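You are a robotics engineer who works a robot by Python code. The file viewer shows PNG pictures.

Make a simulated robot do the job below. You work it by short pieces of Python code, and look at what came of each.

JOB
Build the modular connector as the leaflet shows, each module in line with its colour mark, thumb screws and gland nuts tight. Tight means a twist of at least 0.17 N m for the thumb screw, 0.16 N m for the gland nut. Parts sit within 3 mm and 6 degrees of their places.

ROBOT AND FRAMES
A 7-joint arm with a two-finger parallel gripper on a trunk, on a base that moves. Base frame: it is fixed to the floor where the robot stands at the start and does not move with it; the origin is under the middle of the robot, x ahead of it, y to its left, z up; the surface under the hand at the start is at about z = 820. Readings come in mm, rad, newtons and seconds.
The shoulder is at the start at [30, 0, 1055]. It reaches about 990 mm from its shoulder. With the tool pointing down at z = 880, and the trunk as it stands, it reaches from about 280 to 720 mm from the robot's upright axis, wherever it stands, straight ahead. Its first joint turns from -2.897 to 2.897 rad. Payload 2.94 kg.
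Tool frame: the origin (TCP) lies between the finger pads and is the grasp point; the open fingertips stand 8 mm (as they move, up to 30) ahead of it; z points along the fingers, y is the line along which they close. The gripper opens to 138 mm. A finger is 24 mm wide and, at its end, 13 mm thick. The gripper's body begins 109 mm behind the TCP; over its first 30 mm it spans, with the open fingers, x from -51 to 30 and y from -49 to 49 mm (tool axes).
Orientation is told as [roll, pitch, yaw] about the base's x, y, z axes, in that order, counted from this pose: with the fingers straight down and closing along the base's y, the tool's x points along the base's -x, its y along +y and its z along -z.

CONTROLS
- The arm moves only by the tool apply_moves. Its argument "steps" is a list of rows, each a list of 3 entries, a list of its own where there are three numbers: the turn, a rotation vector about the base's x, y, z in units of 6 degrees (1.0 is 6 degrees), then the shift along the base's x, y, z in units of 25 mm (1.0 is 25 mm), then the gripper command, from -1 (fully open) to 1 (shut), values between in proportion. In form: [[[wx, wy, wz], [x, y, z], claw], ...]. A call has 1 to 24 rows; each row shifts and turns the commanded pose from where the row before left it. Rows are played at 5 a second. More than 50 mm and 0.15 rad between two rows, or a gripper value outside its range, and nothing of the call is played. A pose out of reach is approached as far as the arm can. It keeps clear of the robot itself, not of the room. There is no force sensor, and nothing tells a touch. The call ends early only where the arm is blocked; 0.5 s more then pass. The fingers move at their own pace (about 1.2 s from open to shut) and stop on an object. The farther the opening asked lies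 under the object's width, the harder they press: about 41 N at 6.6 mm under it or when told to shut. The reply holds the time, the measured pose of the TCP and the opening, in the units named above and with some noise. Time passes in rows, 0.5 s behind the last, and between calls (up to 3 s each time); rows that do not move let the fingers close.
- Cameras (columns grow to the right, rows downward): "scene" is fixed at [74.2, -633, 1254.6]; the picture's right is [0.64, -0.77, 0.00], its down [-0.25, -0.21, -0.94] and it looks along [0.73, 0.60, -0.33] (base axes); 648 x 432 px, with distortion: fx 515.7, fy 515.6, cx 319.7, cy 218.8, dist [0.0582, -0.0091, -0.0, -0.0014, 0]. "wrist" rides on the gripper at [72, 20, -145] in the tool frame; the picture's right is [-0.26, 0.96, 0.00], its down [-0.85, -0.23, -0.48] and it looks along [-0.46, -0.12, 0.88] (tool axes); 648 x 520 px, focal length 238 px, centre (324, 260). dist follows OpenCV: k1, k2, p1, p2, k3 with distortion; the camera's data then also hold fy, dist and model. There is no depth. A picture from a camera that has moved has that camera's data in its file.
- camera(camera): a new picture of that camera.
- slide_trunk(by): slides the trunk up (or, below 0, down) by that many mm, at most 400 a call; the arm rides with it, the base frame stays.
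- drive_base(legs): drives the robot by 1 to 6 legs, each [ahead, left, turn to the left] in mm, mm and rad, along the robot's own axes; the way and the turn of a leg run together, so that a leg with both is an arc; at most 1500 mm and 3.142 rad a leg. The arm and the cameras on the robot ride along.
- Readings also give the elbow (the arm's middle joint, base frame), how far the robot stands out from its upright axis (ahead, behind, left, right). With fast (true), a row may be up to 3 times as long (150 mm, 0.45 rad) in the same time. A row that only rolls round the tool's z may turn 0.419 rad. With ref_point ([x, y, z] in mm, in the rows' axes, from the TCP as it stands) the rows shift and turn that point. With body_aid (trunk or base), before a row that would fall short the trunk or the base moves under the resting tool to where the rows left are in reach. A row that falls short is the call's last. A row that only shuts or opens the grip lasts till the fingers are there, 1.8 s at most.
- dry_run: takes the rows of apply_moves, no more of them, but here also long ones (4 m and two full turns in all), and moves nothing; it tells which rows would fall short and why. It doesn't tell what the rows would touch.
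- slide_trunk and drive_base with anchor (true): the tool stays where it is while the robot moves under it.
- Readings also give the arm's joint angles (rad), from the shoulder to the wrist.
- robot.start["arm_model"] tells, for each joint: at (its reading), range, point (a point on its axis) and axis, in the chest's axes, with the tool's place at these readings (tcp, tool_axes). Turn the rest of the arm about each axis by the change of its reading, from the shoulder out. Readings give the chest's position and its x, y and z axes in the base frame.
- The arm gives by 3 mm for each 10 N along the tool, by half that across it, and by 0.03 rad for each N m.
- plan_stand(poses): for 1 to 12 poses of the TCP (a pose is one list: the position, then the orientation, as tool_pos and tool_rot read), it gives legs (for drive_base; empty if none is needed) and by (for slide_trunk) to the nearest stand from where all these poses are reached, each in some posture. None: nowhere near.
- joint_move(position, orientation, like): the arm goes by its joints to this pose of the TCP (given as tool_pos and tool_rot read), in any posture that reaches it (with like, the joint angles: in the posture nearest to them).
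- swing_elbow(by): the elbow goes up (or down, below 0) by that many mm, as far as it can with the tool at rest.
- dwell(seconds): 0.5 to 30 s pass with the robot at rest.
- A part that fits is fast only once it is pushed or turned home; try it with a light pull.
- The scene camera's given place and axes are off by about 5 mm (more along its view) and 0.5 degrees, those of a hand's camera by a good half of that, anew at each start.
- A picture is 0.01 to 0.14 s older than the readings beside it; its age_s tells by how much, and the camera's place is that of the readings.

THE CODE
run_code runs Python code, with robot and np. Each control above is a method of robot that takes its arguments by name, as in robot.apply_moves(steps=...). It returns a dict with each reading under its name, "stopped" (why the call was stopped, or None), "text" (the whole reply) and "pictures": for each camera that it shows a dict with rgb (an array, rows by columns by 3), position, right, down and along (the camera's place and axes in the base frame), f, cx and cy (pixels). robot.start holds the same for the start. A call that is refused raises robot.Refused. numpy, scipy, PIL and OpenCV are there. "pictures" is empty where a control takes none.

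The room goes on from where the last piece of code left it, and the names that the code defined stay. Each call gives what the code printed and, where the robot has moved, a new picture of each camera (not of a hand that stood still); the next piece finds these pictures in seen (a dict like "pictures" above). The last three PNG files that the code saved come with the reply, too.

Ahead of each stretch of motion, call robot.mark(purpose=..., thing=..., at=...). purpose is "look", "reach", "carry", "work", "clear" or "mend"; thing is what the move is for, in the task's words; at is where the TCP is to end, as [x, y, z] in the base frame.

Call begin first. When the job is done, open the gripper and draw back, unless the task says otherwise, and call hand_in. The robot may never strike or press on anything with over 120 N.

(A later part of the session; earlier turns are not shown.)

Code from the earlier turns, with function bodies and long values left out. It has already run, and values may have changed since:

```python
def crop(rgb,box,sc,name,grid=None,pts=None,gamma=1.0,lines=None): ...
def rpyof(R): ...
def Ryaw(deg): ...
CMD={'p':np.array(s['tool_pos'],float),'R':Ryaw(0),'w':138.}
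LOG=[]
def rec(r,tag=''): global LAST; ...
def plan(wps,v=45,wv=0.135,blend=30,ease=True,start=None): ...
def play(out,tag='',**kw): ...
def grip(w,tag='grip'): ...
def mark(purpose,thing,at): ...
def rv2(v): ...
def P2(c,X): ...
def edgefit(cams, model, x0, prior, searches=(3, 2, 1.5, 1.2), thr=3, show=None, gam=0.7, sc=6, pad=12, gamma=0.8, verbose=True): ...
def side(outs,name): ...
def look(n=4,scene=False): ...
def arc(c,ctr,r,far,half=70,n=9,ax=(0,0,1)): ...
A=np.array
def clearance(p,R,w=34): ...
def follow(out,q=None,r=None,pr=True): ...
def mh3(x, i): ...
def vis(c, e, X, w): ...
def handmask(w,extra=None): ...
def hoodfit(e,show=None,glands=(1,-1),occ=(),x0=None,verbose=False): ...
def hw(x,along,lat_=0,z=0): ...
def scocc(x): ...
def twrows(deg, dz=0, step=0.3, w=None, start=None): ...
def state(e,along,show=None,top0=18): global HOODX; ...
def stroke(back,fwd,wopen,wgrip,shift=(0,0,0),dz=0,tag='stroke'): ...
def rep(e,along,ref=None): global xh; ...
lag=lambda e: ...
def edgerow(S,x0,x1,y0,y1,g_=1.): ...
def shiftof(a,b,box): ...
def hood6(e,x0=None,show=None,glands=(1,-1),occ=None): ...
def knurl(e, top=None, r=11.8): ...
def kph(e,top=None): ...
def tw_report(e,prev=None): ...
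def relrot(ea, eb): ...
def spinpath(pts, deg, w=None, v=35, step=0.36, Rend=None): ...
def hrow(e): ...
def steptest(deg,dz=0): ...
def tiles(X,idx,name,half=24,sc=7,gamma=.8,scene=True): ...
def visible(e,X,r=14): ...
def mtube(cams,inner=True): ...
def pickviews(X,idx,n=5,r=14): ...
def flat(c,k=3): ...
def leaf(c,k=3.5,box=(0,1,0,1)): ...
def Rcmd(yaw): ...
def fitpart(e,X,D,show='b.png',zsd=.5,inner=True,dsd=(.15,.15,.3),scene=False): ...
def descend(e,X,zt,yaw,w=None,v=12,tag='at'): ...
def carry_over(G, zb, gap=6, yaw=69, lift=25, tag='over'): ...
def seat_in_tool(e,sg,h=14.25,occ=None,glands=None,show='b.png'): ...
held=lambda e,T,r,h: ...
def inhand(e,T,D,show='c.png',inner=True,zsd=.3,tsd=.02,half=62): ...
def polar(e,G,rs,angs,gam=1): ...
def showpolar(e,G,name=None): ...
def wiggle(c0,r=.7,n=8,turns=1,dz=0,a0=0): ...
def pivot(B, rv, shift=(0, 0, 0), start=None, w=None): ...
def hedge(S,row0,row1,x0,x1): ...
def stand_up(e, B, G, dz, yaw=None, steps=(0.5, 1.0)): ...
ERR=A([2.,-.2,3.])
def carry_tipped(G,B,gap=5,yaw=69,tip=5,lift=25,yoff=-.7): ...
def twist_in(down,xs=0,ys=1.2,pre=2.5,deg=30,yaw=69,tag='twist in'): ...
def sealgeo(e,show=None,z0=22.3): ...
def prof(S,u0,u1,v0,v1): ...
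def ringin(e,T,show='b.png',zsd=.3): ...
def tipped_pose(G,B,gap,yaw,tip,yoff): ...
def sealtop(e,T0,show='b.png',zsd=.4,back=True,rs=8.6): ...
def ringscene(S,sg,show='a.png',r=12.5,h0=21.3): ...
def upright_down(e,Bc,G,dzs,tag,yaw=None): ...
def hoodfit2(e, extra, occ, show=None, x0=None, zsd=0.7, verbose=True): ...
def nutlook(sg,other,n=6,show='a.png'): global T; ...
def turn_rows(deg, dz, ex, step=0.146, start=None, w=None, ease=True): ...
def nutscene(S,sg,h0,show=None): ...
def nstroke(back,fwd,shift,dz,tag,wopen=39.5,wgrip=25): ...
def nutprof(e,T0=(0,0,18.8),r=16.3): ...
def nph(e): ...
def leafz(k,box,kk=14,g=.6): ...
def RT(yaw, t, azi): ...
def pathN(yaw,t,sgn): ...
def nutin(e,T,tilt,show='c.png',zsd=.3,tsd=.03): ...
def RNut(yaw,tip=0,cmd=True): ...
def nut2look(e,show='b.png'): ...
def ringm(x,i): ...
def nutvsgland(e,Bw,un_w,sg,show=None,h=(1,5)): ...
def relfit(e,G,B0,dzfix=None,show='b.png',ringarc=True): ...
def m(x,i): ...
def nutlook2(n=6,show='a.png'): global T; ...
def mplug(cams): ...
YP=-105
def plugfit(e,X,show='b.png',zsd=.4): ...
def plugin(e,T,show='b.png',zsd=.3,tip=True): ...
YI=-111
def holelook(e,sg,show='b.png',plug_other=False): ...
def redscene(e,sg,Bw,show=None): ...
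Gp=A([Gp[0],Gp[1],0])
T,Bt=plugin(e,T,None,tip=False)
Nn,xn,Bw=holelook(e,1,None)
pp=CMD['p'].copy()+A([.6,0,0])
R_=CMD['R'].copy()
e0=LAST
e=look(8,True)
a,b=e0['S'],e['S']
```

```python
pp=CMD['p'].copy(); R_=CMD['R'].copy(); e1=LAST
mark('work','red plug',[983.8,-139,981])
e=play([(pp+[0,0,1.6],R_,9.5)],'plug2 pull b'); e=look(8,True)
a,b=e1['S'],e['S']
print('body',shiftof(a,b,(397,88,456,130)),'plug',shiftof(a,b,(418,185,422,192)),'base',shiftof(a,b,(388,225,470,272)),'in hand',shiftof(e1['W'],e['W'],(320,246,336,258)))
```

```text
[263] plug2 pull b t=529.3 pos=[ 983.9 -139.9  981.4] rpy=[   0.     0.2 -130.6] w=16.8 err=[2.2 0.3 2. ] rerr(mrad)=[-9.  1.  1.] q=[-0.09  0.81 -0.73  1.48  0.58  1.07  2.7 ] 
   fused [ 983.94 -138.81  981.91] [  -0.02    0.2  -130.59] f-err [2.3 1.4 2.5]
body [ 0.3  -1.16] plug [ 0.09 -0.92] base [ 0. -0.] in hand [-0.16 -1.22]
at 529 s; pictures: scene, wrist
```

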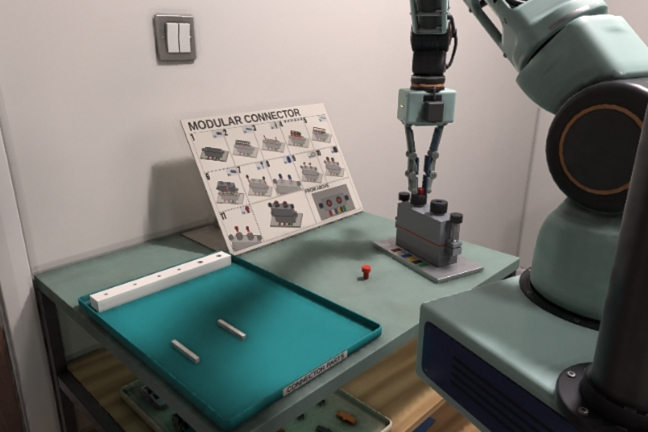

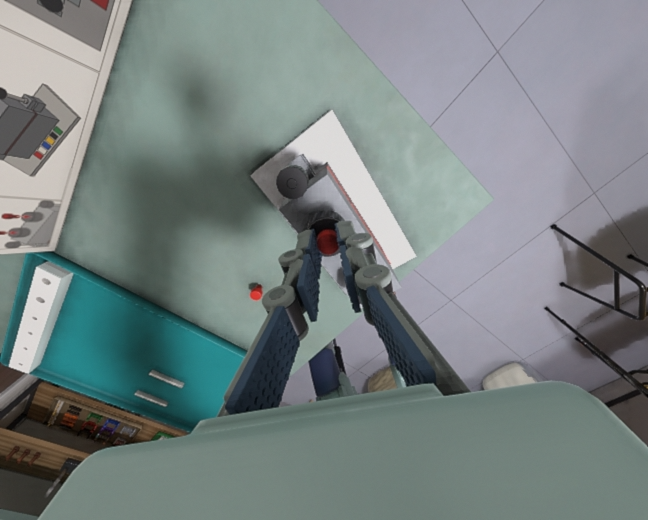

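```python
pp=CMD['p'].copy(); R_=CMD['R'].copy(); xy=pp[:2]
Z=lambda z:A([xy[0],xy[1],z])
mark('work','red plug',[983.8,-139,985.6])
o=[(Z(975.3),R_,9.5),(Z(975.3),R_,22),(Z(982),R_,22),(Z(987.5),R_,22),(Z(987.5),R_,0)]
e=play(o,'over plug2'); e0=look(8,True)
e=play([(Z(z),R_,0) for z in(983,977.5,972.3)],'press plug2 top'); e=look(8,True)
side([crop(q['S'],(403,170,435,202),18,None,10,gamma=.6) for q in(LOG[261],e0,e)],'a.png')
```

```text
[264] over plug2 t=531.4 pos=[ 984.9 -141.2  990.9] rpy=[   0.     0.2 -130.6] w=0.0 err=[ 3.2 -1.   3.4] rerr(mrad)=[-9.  1.  1.] q=[-0.09  0.8  -0.74  1.48  0.57  1.09  2.71] 
   fused [ 984.62 -140.21  990.33] [   0.01    0.18 -130.59] f-err [2.9 0.  2.8]
[265] press plug2 top t=532.2 pos=[ 984.5 -140.8  985.3] rpy=[   0.1    0.6 -130.6] w=0.0 err=[ 2.8 -0.6 13. ] rerr(mrad)=[-3. -5.  2.] q=[-0.09  0.81 -0.73  1.48  0.58  1.07  2.7 ] 
   fused [ 984.73 -140.56  984.84] [   0.05    0.56 -130.57] f-err [ 3.  -0.3 12.5]
at 532 s; pictures: scene, wrist, a.png
```

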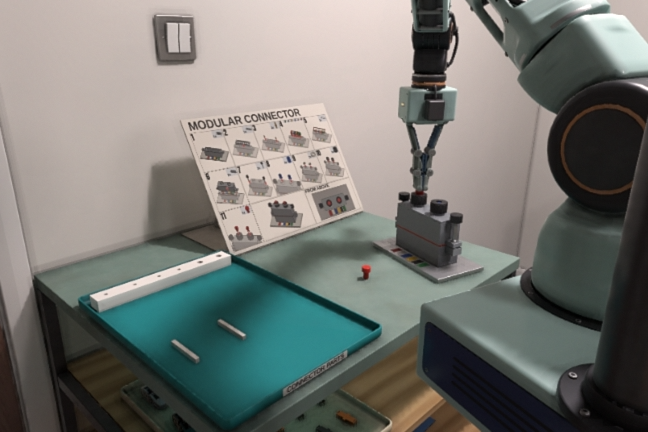

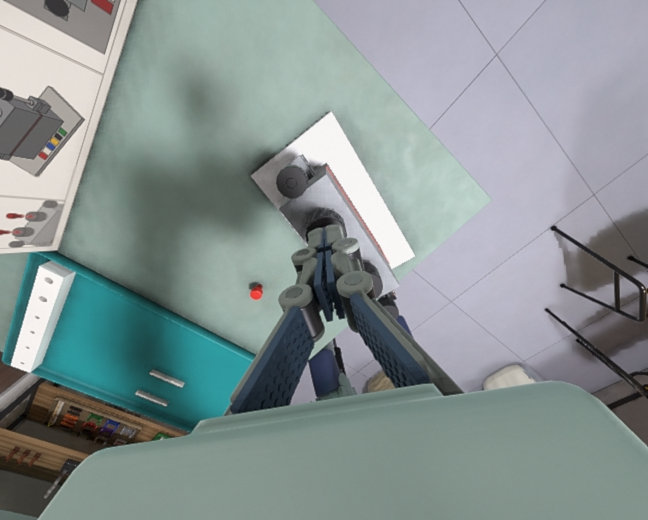

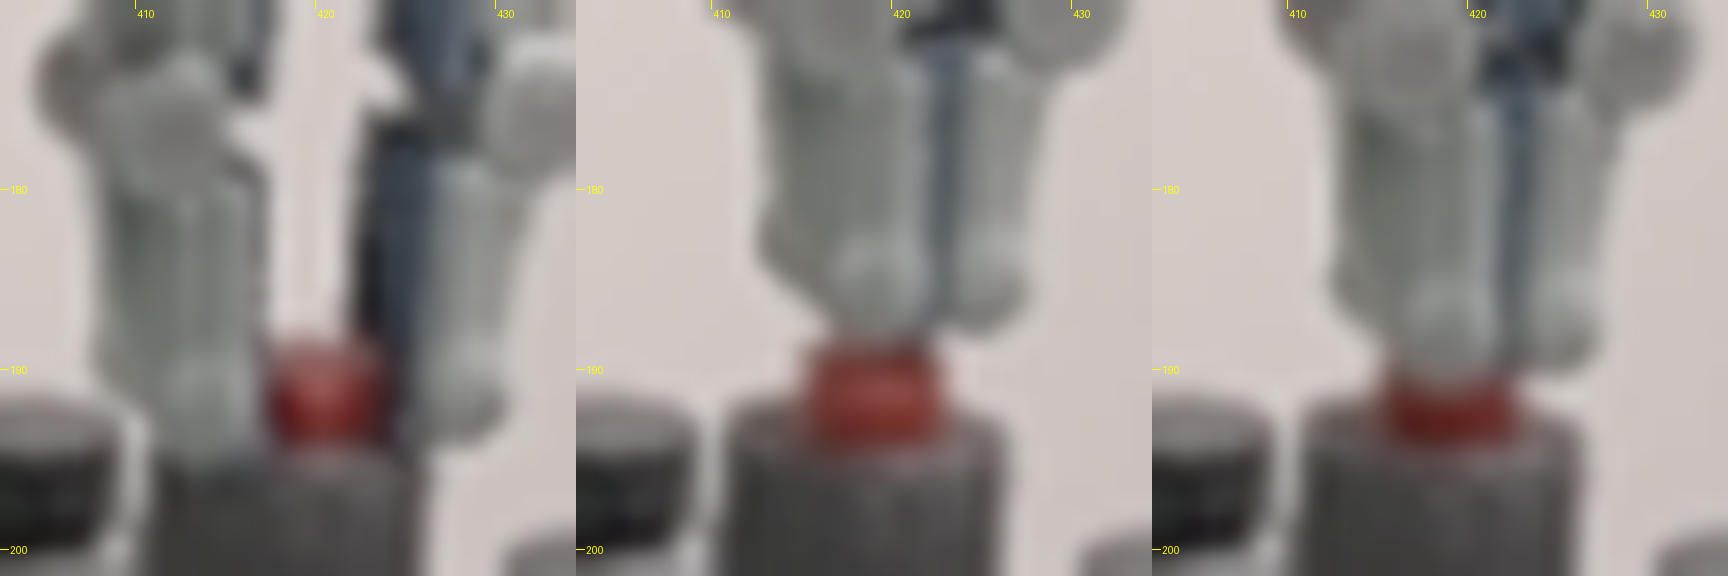

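```python
pp=CMD['p'].copy()
X=A([815.1,-130.7,845.0]); tgt=A([X[0],X[1],888])-ERR
wps=[(pp+[-1,0,24],Rcmd(-128),0,18),([925,-137,992],Rcmd(-120),10),([tgt[0]+25,tgt[1]-1,945],Rcmd(-108),22),(tgt+[0,0,18],Rcmd(YP),24),(tgt,None,24,22)]
out=plan(wps); Q=follow(out,pr=False); print(len(out),Q[-1].round(2),A([clearance(a,b,c) for a,b,c in out]).min(0))
mark('reach','red plug',tgt+ERR)
e=play(out,'above plug1'); e=look(6,True); x=plugfit(e,X)
side([crop(e['S'],(395,178,465,225),14,None,10,gamma=.8)],'a.png')
```

```text
9 [-0.34  0.75 -0.55  1.88  0.59  0.69  2.45  0.  ] [359. 999. 237.  34.]
[266] above plug1 t=534.6 pos=[ 813.9 -130.4  886.3] rpy=[   0.5   -0.3 -104.7] w=23.4 err=[0.8 0.1 1.3] rerr(mrad)=[-4. -4.  1.] q=[-0.35  0.74 -0.56  1.88  0.58  0.69  2.46] 
   fused [ 814.75 -129.72  885.74] [   0.56   -0.29 -104.67] f-err [1.6 0.8 0.7]
fit [ 815.72 -130.49  845.69] sd [0.19 0.36 0.9 ] rms px 0.52
[-0.29  0.75 40.06]
at 535 s; pictures: scene, wrist, b.png, a.png
```

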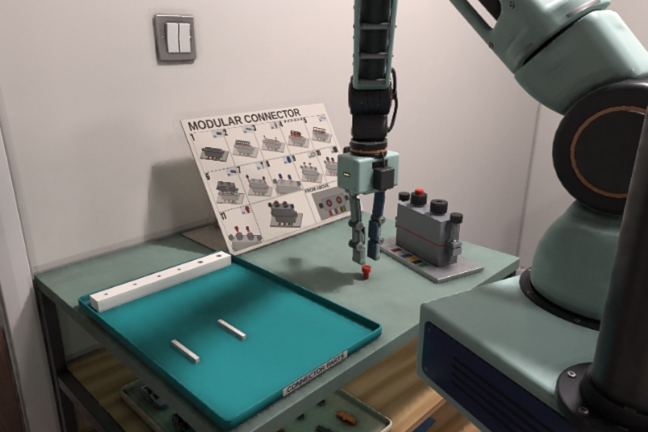

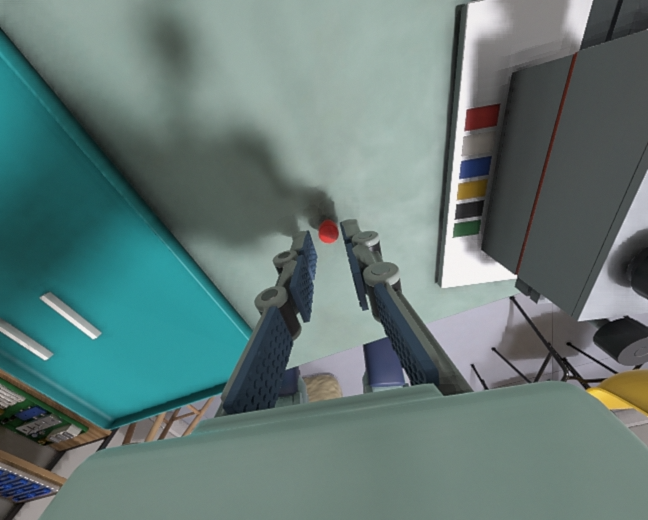

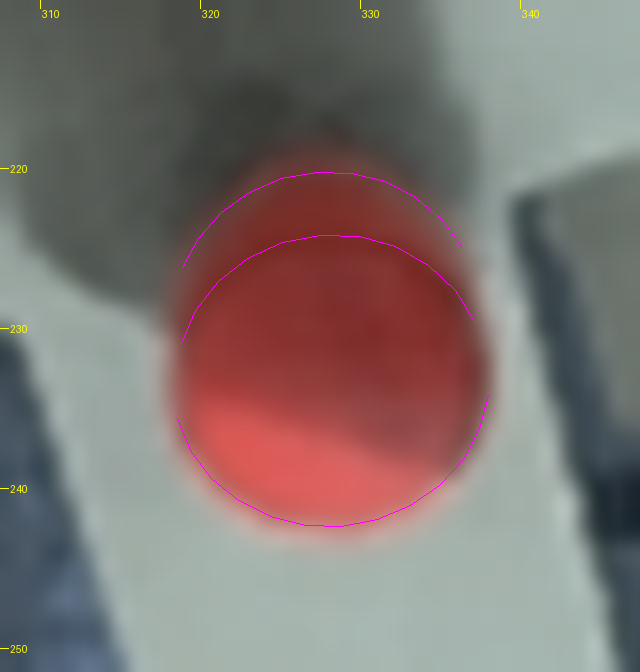

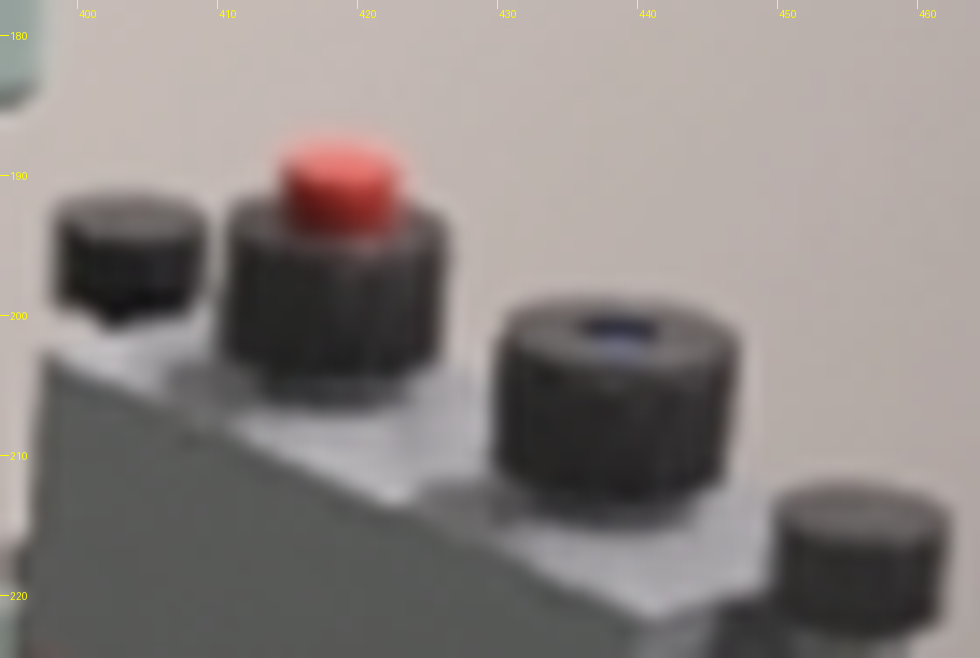

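```python
X=A([x[0]-.2,x[1]-.1,845.1]); mark('reach','red plug',X+[0,0,21.5])
e=descend(e,X,21.3,YP,w=24); e=look(6,True); x=plugfit(e,X,zsd=.2)
```

```text
[267] at t=535.7 pos=[ 815.8 -129.8  868.3] rpy=[   0.2    0.  -105.3] w=23.4 err=[1.9 1.6 2.6] rerr(mrad)=[-5. -8. -3.] q=[-0.32  0.78 -0.53  1.88  0.61  0.65  2.44] 
   fused [ 815.61 -129.5   867.88] [   0.14   -0.04 -105.28] f-err [1.7 1.9 2.2]
fit [ 815.27 -130.19  845.17] sd [0.12 0.13 0.22] rms px 0.45
[-0.74 -0.2  22.7 ]
at 536 s; pictures: scene, wrist, b.png
```

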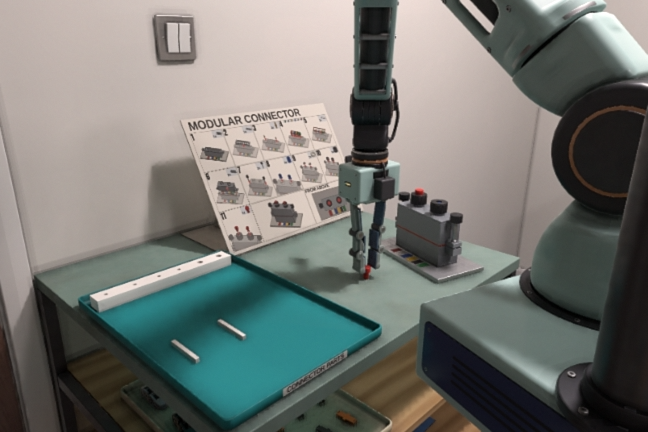

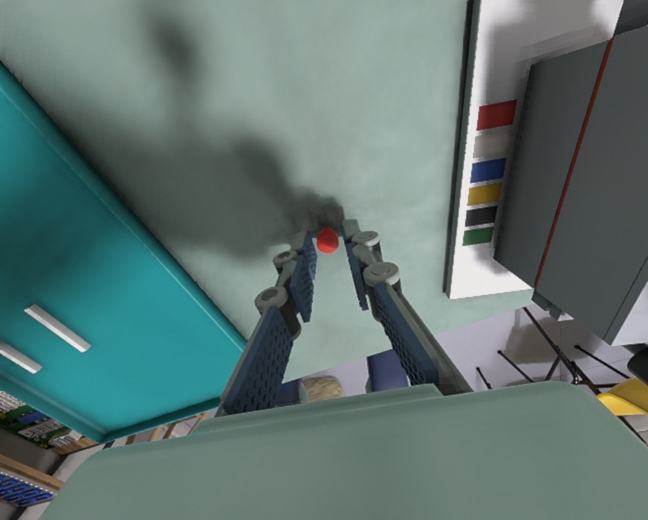

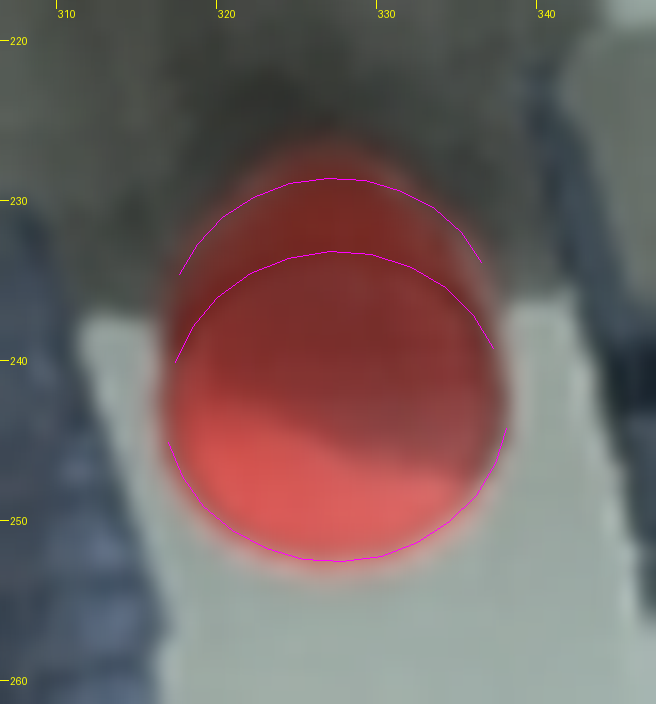

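```python
e=grip(9.5,'grip plug1'); e=look(8,True)
_=plugin(LOG[267],[-.74,-.2,22.7],None)
T,Bt=plugin(e,[-.74,0,22.7])
u=P2(e['S'],A([X]))[0]; side([crop(e['S'],(u[0]-22,u[1]-20,u[0]+22,u[1]+18),16,None,10,gamma=.6)],'a.png')
```

```text
[268] grip plug1 t=536.8 pos=[ 815.9 -129.9  868.2] rpy=[   0.2    0.  -105.3] w=16.8 err=[2.  1.5 2.5] rerr(mrad)=[-5. -8. -3.] q=[-0.32  0.78 -0.53  1.88  0.61  0.65  2.44] 
   fused [ 815.7  -129.64  867.73] [   0.14   -0.03 -105.29] f-err [1.8 1.7 2.1]
fit [-1.07 -0.39 22.94 -0.  ] sd [0.22 0.14 0.41 0.01] rms px 0.3
   top [-1.07 -0.39 22.94] tip [-1.13 -0.39 47.14] tilt -0.13
fit [-0.84  0.05 22.8  -0.01] sd [0.19 0.14 0.32 0.01] rms px 0.41
   top [-0.84  0.05 22.8 ] tip [-1.03  0.05 47.  ] tilt -0.44
at 537 s; pictures: scene, wrist, b.png, a.png
```

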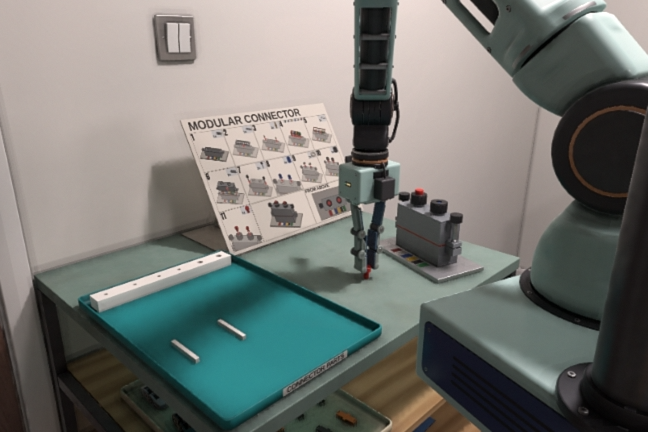

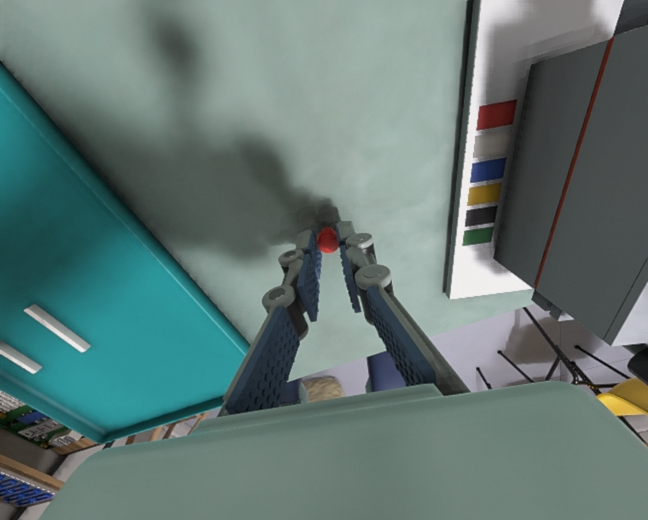

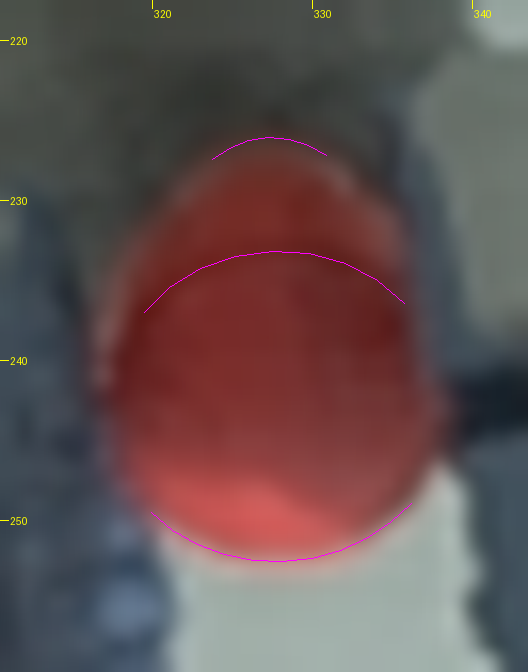

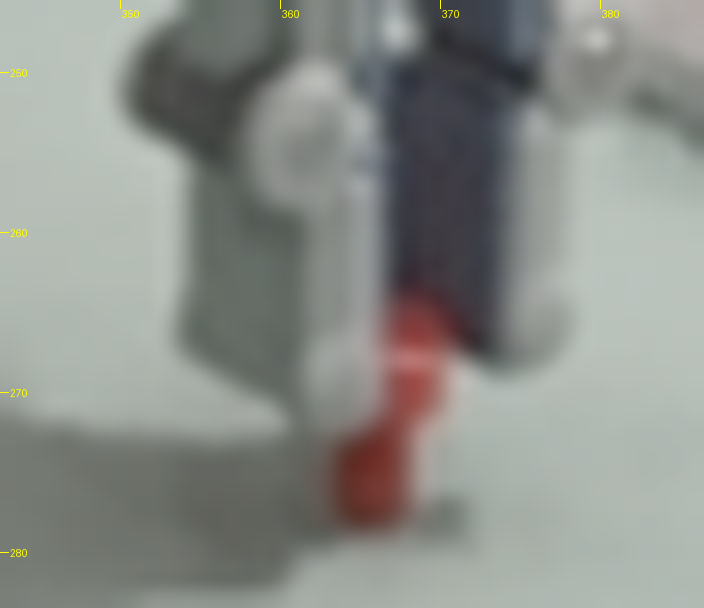

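```python
Bp_=A([-.9,.15,47.0]); N1=A([962.4,-196.4,949.4])
pd,Rt=tipped_pose(N1,Bp_,4.5,YI,4,-.6); pp=CMD['p'].copy()
wps=[(pp+[0,0,25],None,None,22),(pp+[40,-17,115],None,None),([915,-175,1013],Rt,None),(pd+[-4,2,7],None,None,30),(pd,None,None,10)]
out=plan(wps); Q=follow(out,pr=False); print(len(out),Q[-1].round(2))
mark('carry','red plug',pd+ERR)
e=play(out,'plug over N1'); e=look(8,True)
T,Bt=plugin(e,T,'c.png'); Bt=(Bt+Bp_)/2; Nn,xn,Bw=holelook(e,-1,plug_other=True); redscene(e,-1,Bw)
side([crop(e['S'],(418,172,460,212),18,None,10,gamma=.6),crop(e['W'],(300,198,356,262),11,None,10,gamma=.6)],'a.png')
```

```text
10 [-0.04  0.65 -0.68  1.66  0.52  1.05  2.29  0.  ]
[269] plug over N1 t=539.1 pos=[ 966.  -197.5  998.7] rpy=[  -3.4   -0.4 -110.5] w=16.8 err=[ 2.9 -1.2  0.9] rerr(mrad)=[-7. -4.  5.] q=[-0.04  0.66 -0.69  1.66  0.52  1.05  2.29] 
   fused [ 966.25 -196.79  998.64] [  -3.41   -0.38 -110.42] f-err [ 3.2 -0.5  0.8]
fit [-0.76  0.41 22.73 -0.01] sd [0.17 0.14 0.3  0.01] rms px 0.37
   top [-0.76  0.41 22.73] tip [-1.11  0.41 46.93] tilt -0.83
fit [ 973.89 -168.03  928.45   69.33] sd [0.05 0.07 0.3  0.08] rms px 0.38
   tip from hole (level x,y,up): by hood [-0.78  0.49 -2.1 ]  by nut rim [-2.03  0.84 -2.1 ]
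   scene: tip right of hole 2.58 right in level axes [-0.5   0.87]
at 539 s; pictures: scene, wrist, c.png, b.png, a.png
```

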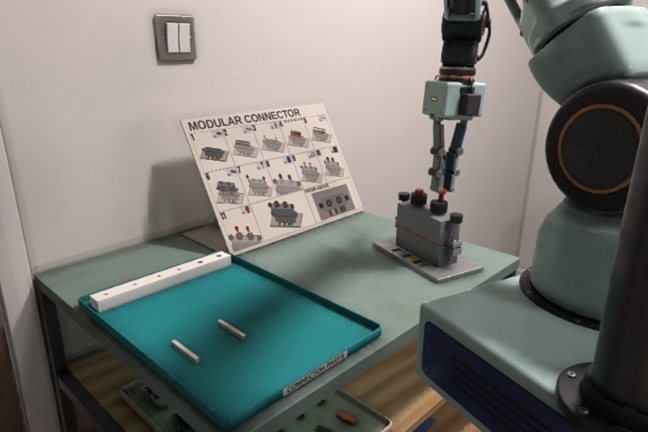

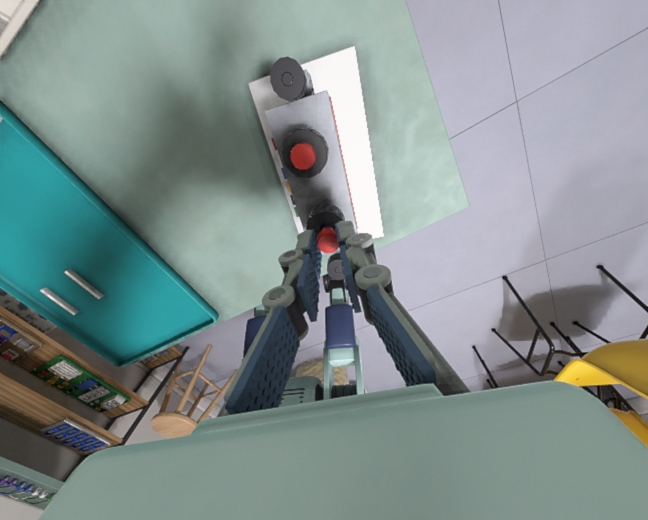

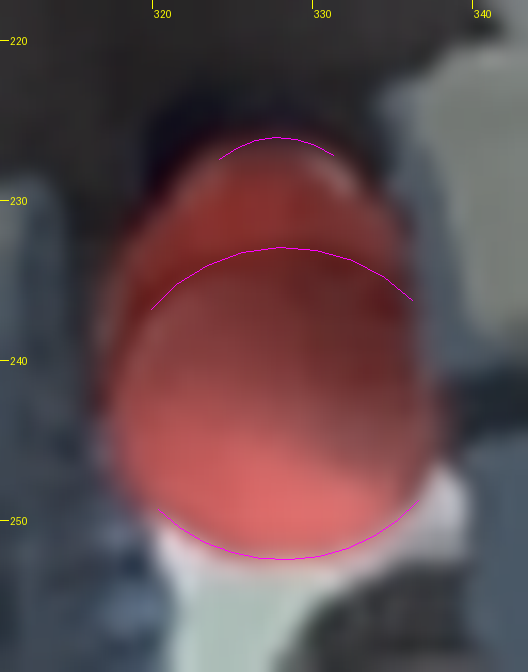

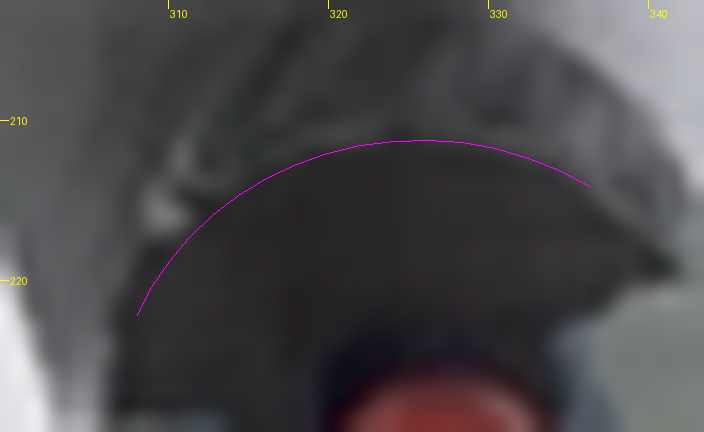

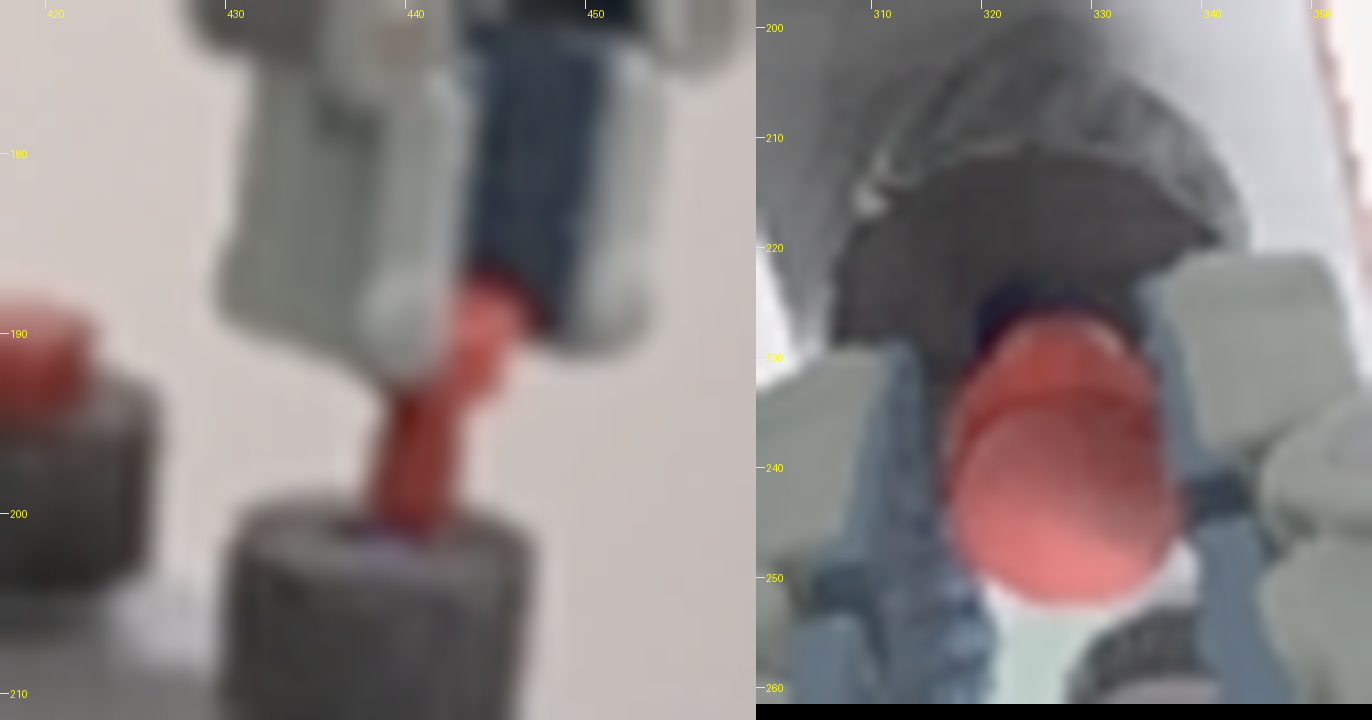

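```python
def holefit(e,N0,show='b.png',hole=True):
    c=e['c']; Lq=Ryaw(np.degrees(rpyof(e['fR'])[2]))
    def m(x,i):
        L=[arc(c,A(x),16.1,False,42,15),arc(c,A(x)-[0,0,19],16.38,False,42,15)]
        if hole: L+=[arc(c,A(x),5.42,False,55,9)]
        return L
    xn=edgefit([c],m,N0,[2,2,.05],show=show,sc=8,searches=(2.5,1.5,1.2),pad=8,verbose=False); Bw=e['fp']+e['fR']@Bt
    print('   hole',xn.round(2),'tip from hole (level x,y,up)',((Bw-xn)@Lq*[1,1,-1]).round(2)); return xn
xn=holefit(e,[962.4,-195,949.6]); _=holefit(e,[962.4,-195,949.6],None,False)
Bs=Bt.copy(); Bt=A([-.55,.3,44.5]); print('plug 2 for reference'); holefit(LOG[258],[983.6,-138.6,949.6],None,False); holefit(LOG[259],[983.6,-138.6,949.6],None,False); holefit(LOG[260],[983.6,-138.6,949.6],None,False); Bt=Bs
```

```text
hole [ 962.23 -195.23  949.6 ] tip from hole (level x,y,up) [-1.37  1.8   2.15]
   hole [ 962.33 -195.46  949.6 ] tip from hole (level x,y,up) [-1.19  1.62  2.15]
plug 2 for reference
   hole [ 982.57 -139.84  949.6 ] tip from hole (level x,y,up) [ 0.2  -1.26  2.48]
   hole [ 983.65 -139.37  949.6 ] tip from hole (level x,y,up) [-0.24  0.14 -3.72]
   hole [ 983.16 -139.07  949.6 ] tip from hole (level x,y,up) [ 0.16  0.65 -9.36]
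at 539 s; pictures: b.png
```

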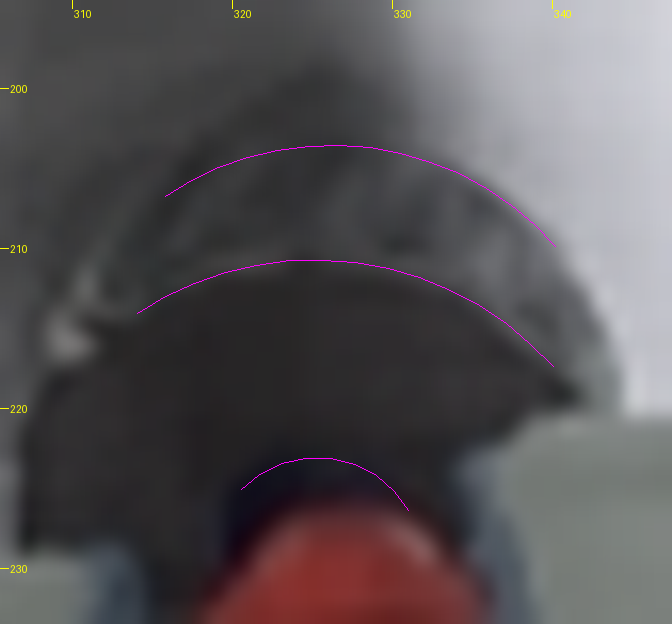

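```python
Lq=Ryaw(YI); pp=CMD['p'].copy(); d=Lq@A([.8,-1.6,.5])
mark('carry','red plug',e['fp']+d)
e=play([(pp+d,CMD['R'].copy(),9.5)],'plug1 near'); e=look(8,True)
xn=holefit(e,xn); _=holefit(e,xn,None,False); redscene(e,-1,e['fp']+e['fR']@Bt)
```

```text
[270] plug1 near t=539.6 pos=[ 963.9 -195.7  999. ] rpy=[  -3.4   -0.4 -110.5] w=16.8 err=[ 2.  -0.8  1.7] rerr(mrad)=[-7. -4.  5.] q=[-0.04  0.66 -0.69  1.66  0.52  1.05  2.29] 
   fused [ 964.08 -195.57  999.  ] [  -3.4    -0.43 -110.47] f-err [ 2.2 -0.6  1.7]
   hole [ 960.69 -195.14  949.6 ] tip from hole (level x,y,up) [-0.57  0.82  2.51]
   hole [ 960.78 -195.17  949.6 ] tip from hole (level x,y,up) [-0.57  0.72  2.51]
   scene: tip right of hole 0.86 right in level axes [-0.5   0.87]
at 540 s; pictures: scene, wrist, b.png
```

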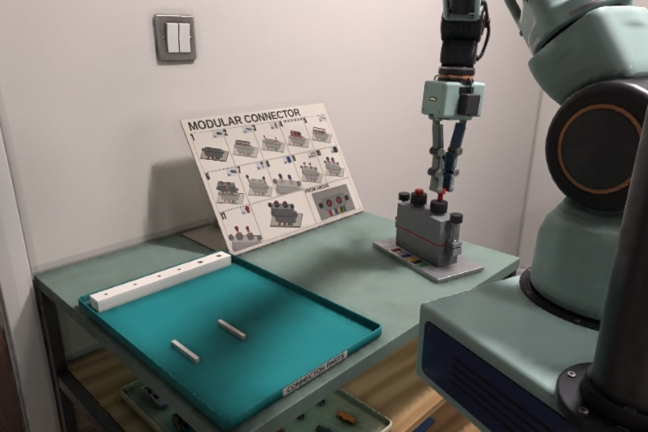

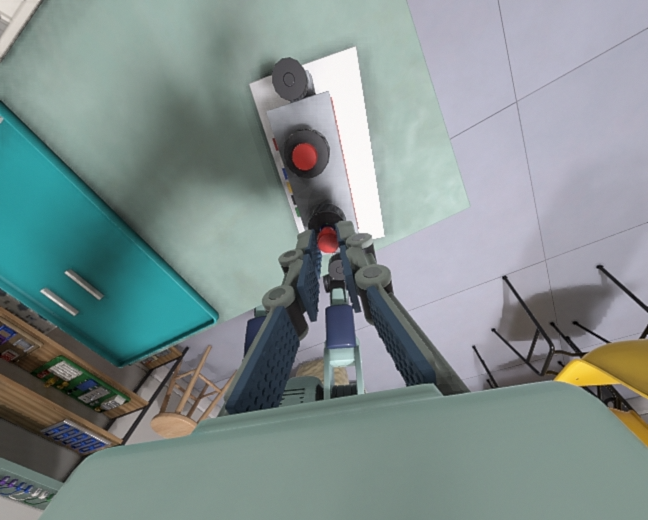

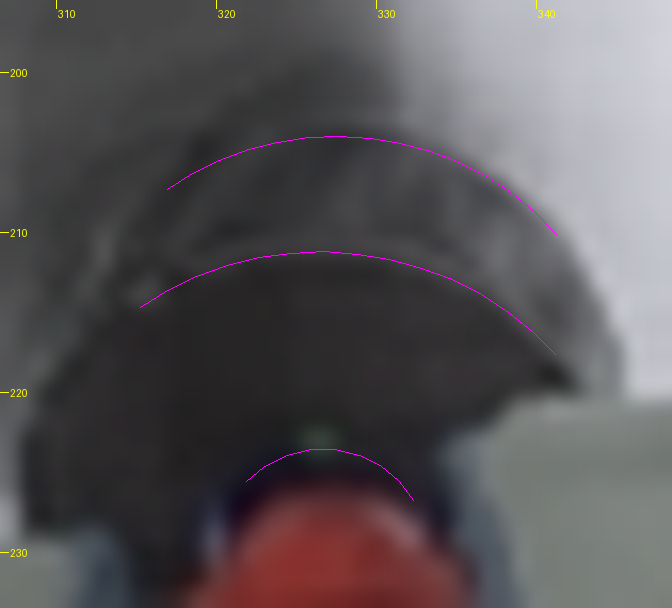

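```python
pp=CMD['p'].copy(); R_=CMD['R'].copy()
a=pp+Lq@A([.4,-1.1,1.1]); b=pp+Lq@A([.4,-1.1,3.6]); o=[(a,R_,9.5),(b,R_,9.5)]
for k in range(1,6): o.append((b+Lq@A([0,.9*k/5,1.7*min(1,k/2)]),rv2(R_[:,2]*np.radians(20)*k/5)@R_,9.5))
mark('carry','red plug',e['fp']+[0,0,-5.3])
e=play(o,'plug1 twist'); e=look(8,True)
Tm,_=plugin(e,T,None,tip=False); xn=holefit(e,[962,-195.2,949.6],None,False)
side([crop(e['S'],(418,172,460,212),18,None,10,gamma=.6),crop(e['W'],(300,198,356,262),11,None,10,gamma=.6)],'a.png')
```

```text
[271] plug1 twist t=541.4 pos=[ 964.6 -196.1  994.3] rpy=[  -3.1   -1.6 -130.7] w=16.8 err=[ 2.8 -1.6  2.3] rerr(mrad)=[-8. -3.  1.] q=[-0.09  0.69 -0.76  1.66  0.58  1.07  2.6 ] 
   fused [ 965.08 -194.98  994.33] [  -3.09   -1.57 -130.7 ] f-err [ 3.3 -0.5  2.3]
fit [-0.45  0.18 22.72 -0.02] sd [0.16 0.14 0.3  0.02] rms px 0.21
   top [-0.45  0.18 22.72] tip [-0.95  0.18 46.91] tilt -1.2
   hole [ 961.99 -195.61  949.6 ] tip from hole (level x,y,up) [ 0.21 -0.32 -2.14]
at 541 s; pictures: scene, wrist, a.png
```

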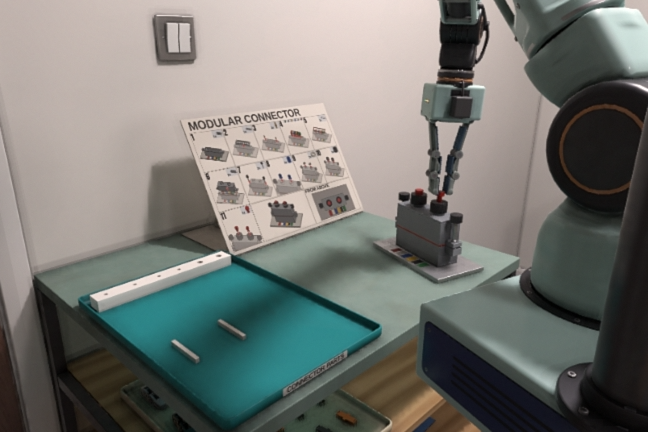

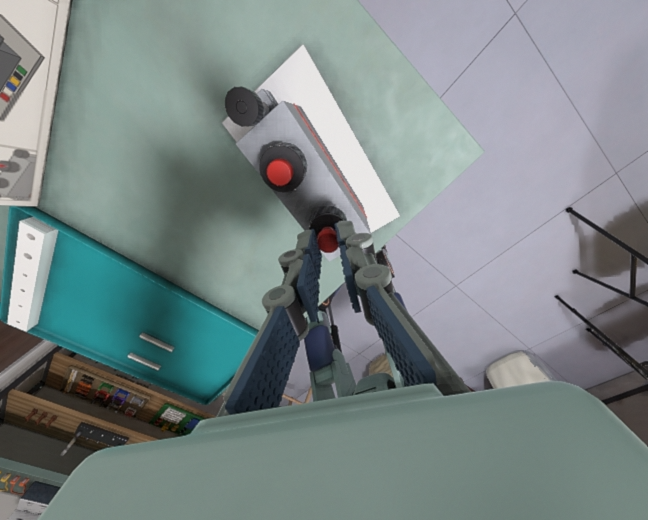

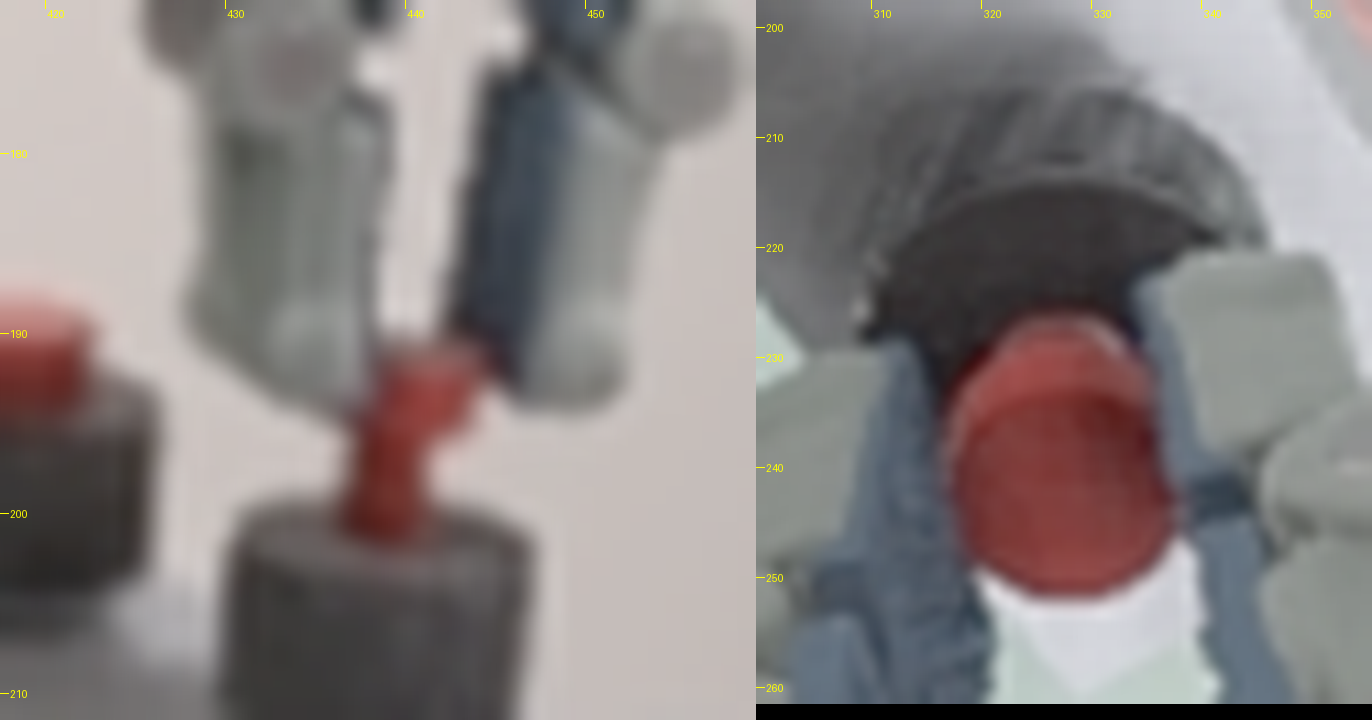

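```python
mark('work','red plug',[962.3,-195.3,986])
e=upright_down(e,A([-.9,.2,46.]),xn,(-1.2,-4,-7.5),'plug1 down'); e=look(8,True)
Tm,_=plugin(e,T,None,tip=False); xn=holefit(e,[962,-195.2,949.6],None,False)
side([crop(e['S'],(418,172,460,212),18,None,10,gamma=.6),crop(e['W'],(300,198,356,262),11,None,10,gamma=.6)],'a.png')
```

```text
shift [-2.66  0.18  0.1 ]
[272] plug1 down t=542.4 pos=[ 962.8 -194.3  987.3] rpy=[   0.1   -0.3 -130.7] w=16.8 err=[3.6 0.  2.7] rerr(mrad)=[-13.  -1.  -0.] q=[-0.14  0.69 -0.78  1.7   0.56  1.    2.63] 
   fused [ 962.77 -193.48  986.28] [   0.06   -0.32 -130.77] f-err [3.6 0.8 1.7]
fit [-0.89 -0.11 22.67 -0.17] sd [0.17 0.18 0.31 0.04] rms px 0.35
   top [-0.89 -0.11 22.67] tip [-4.87 -0.11 46.54] tilt -9.54
   hole [ 962.63 -195.19  949.6 ] tip from hole (level x,y,up) [  0.12  -0.68 -10.28]
at 542 s; pictures: scene, wrist, a.png
```

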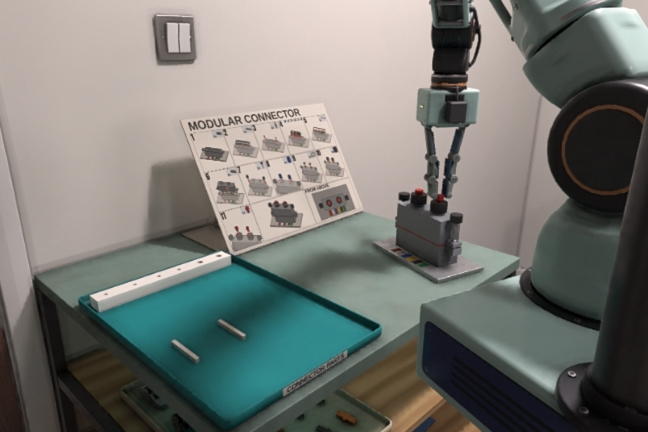

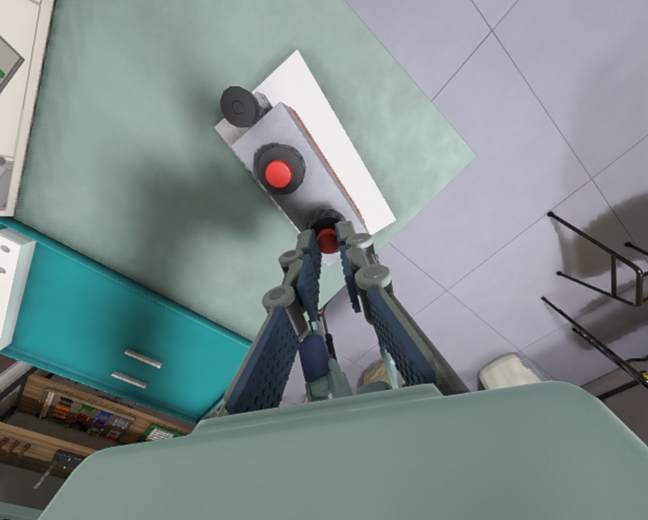

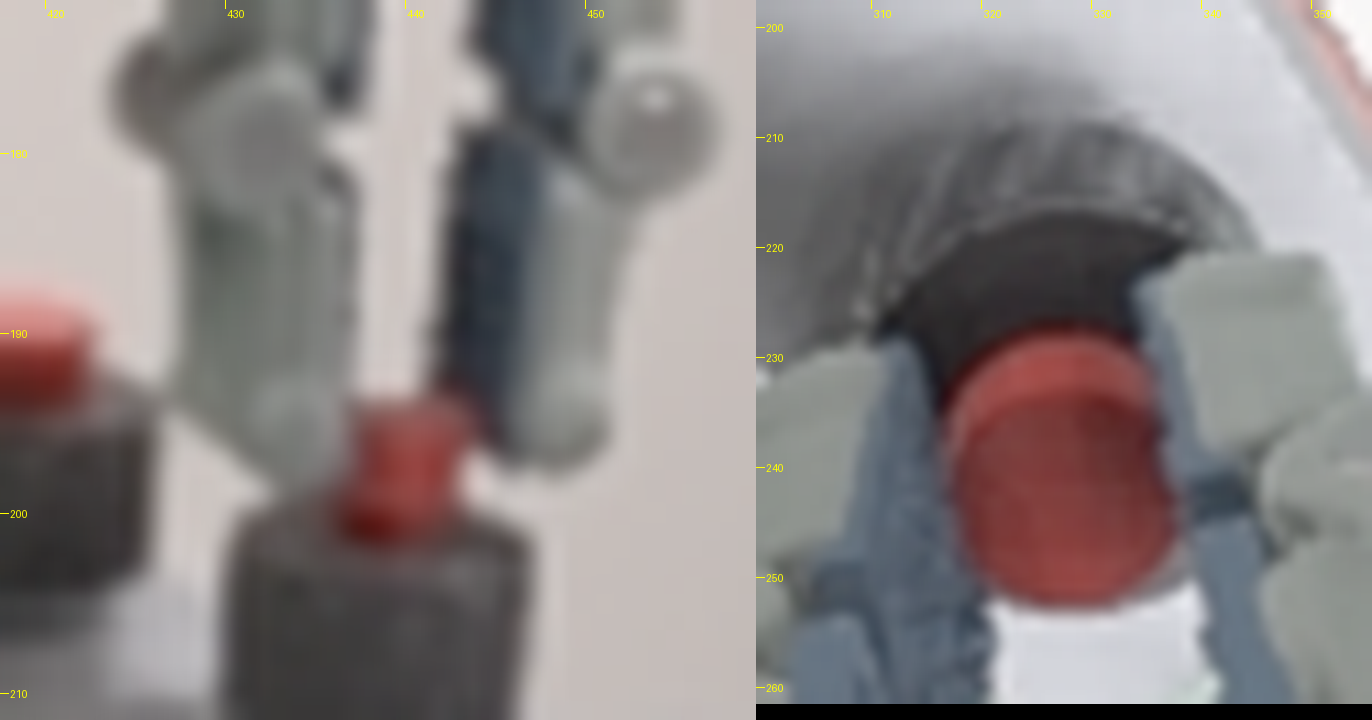

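```python
pp=CMD['p'].copy()+CMD['R']@A([0,.7,0]); R_=CMD['R'].copy(); e0=LAST
mark('work','red plug',[962.5,-194.8,980.6])
e=play([(pp+[0,0,-d],R_,9.5) for d in(3,7,12,16.3)],'plug1 press'); e=look(8,True)
side([crop(e['S'],(418,172,460,212),18,None,10,gamma=.6),crop(e['W'],(300,198,356,262),11,None,10,gamma=.6)],'a.png')
```

```text
[273] plug1 press t=543.4 pos=[ 961.4 -194.3  981.6] rpy=[  -0.1    0.1 -130.7] w=16.8 err=[ 1.7  0.5 13.3] rerr(mrad)=[-4. -3. -0.] q=[-0.13  0.7  -0.77  1.7   0.57  0.98  2.62] 
   fused [ 962.1  -193.54  981.6 ] [  -0.09    0.11 -130.72] f-err [ 2.4  1.2 13.3]
at 543 s; pictures: scene, wrist, a.png
```

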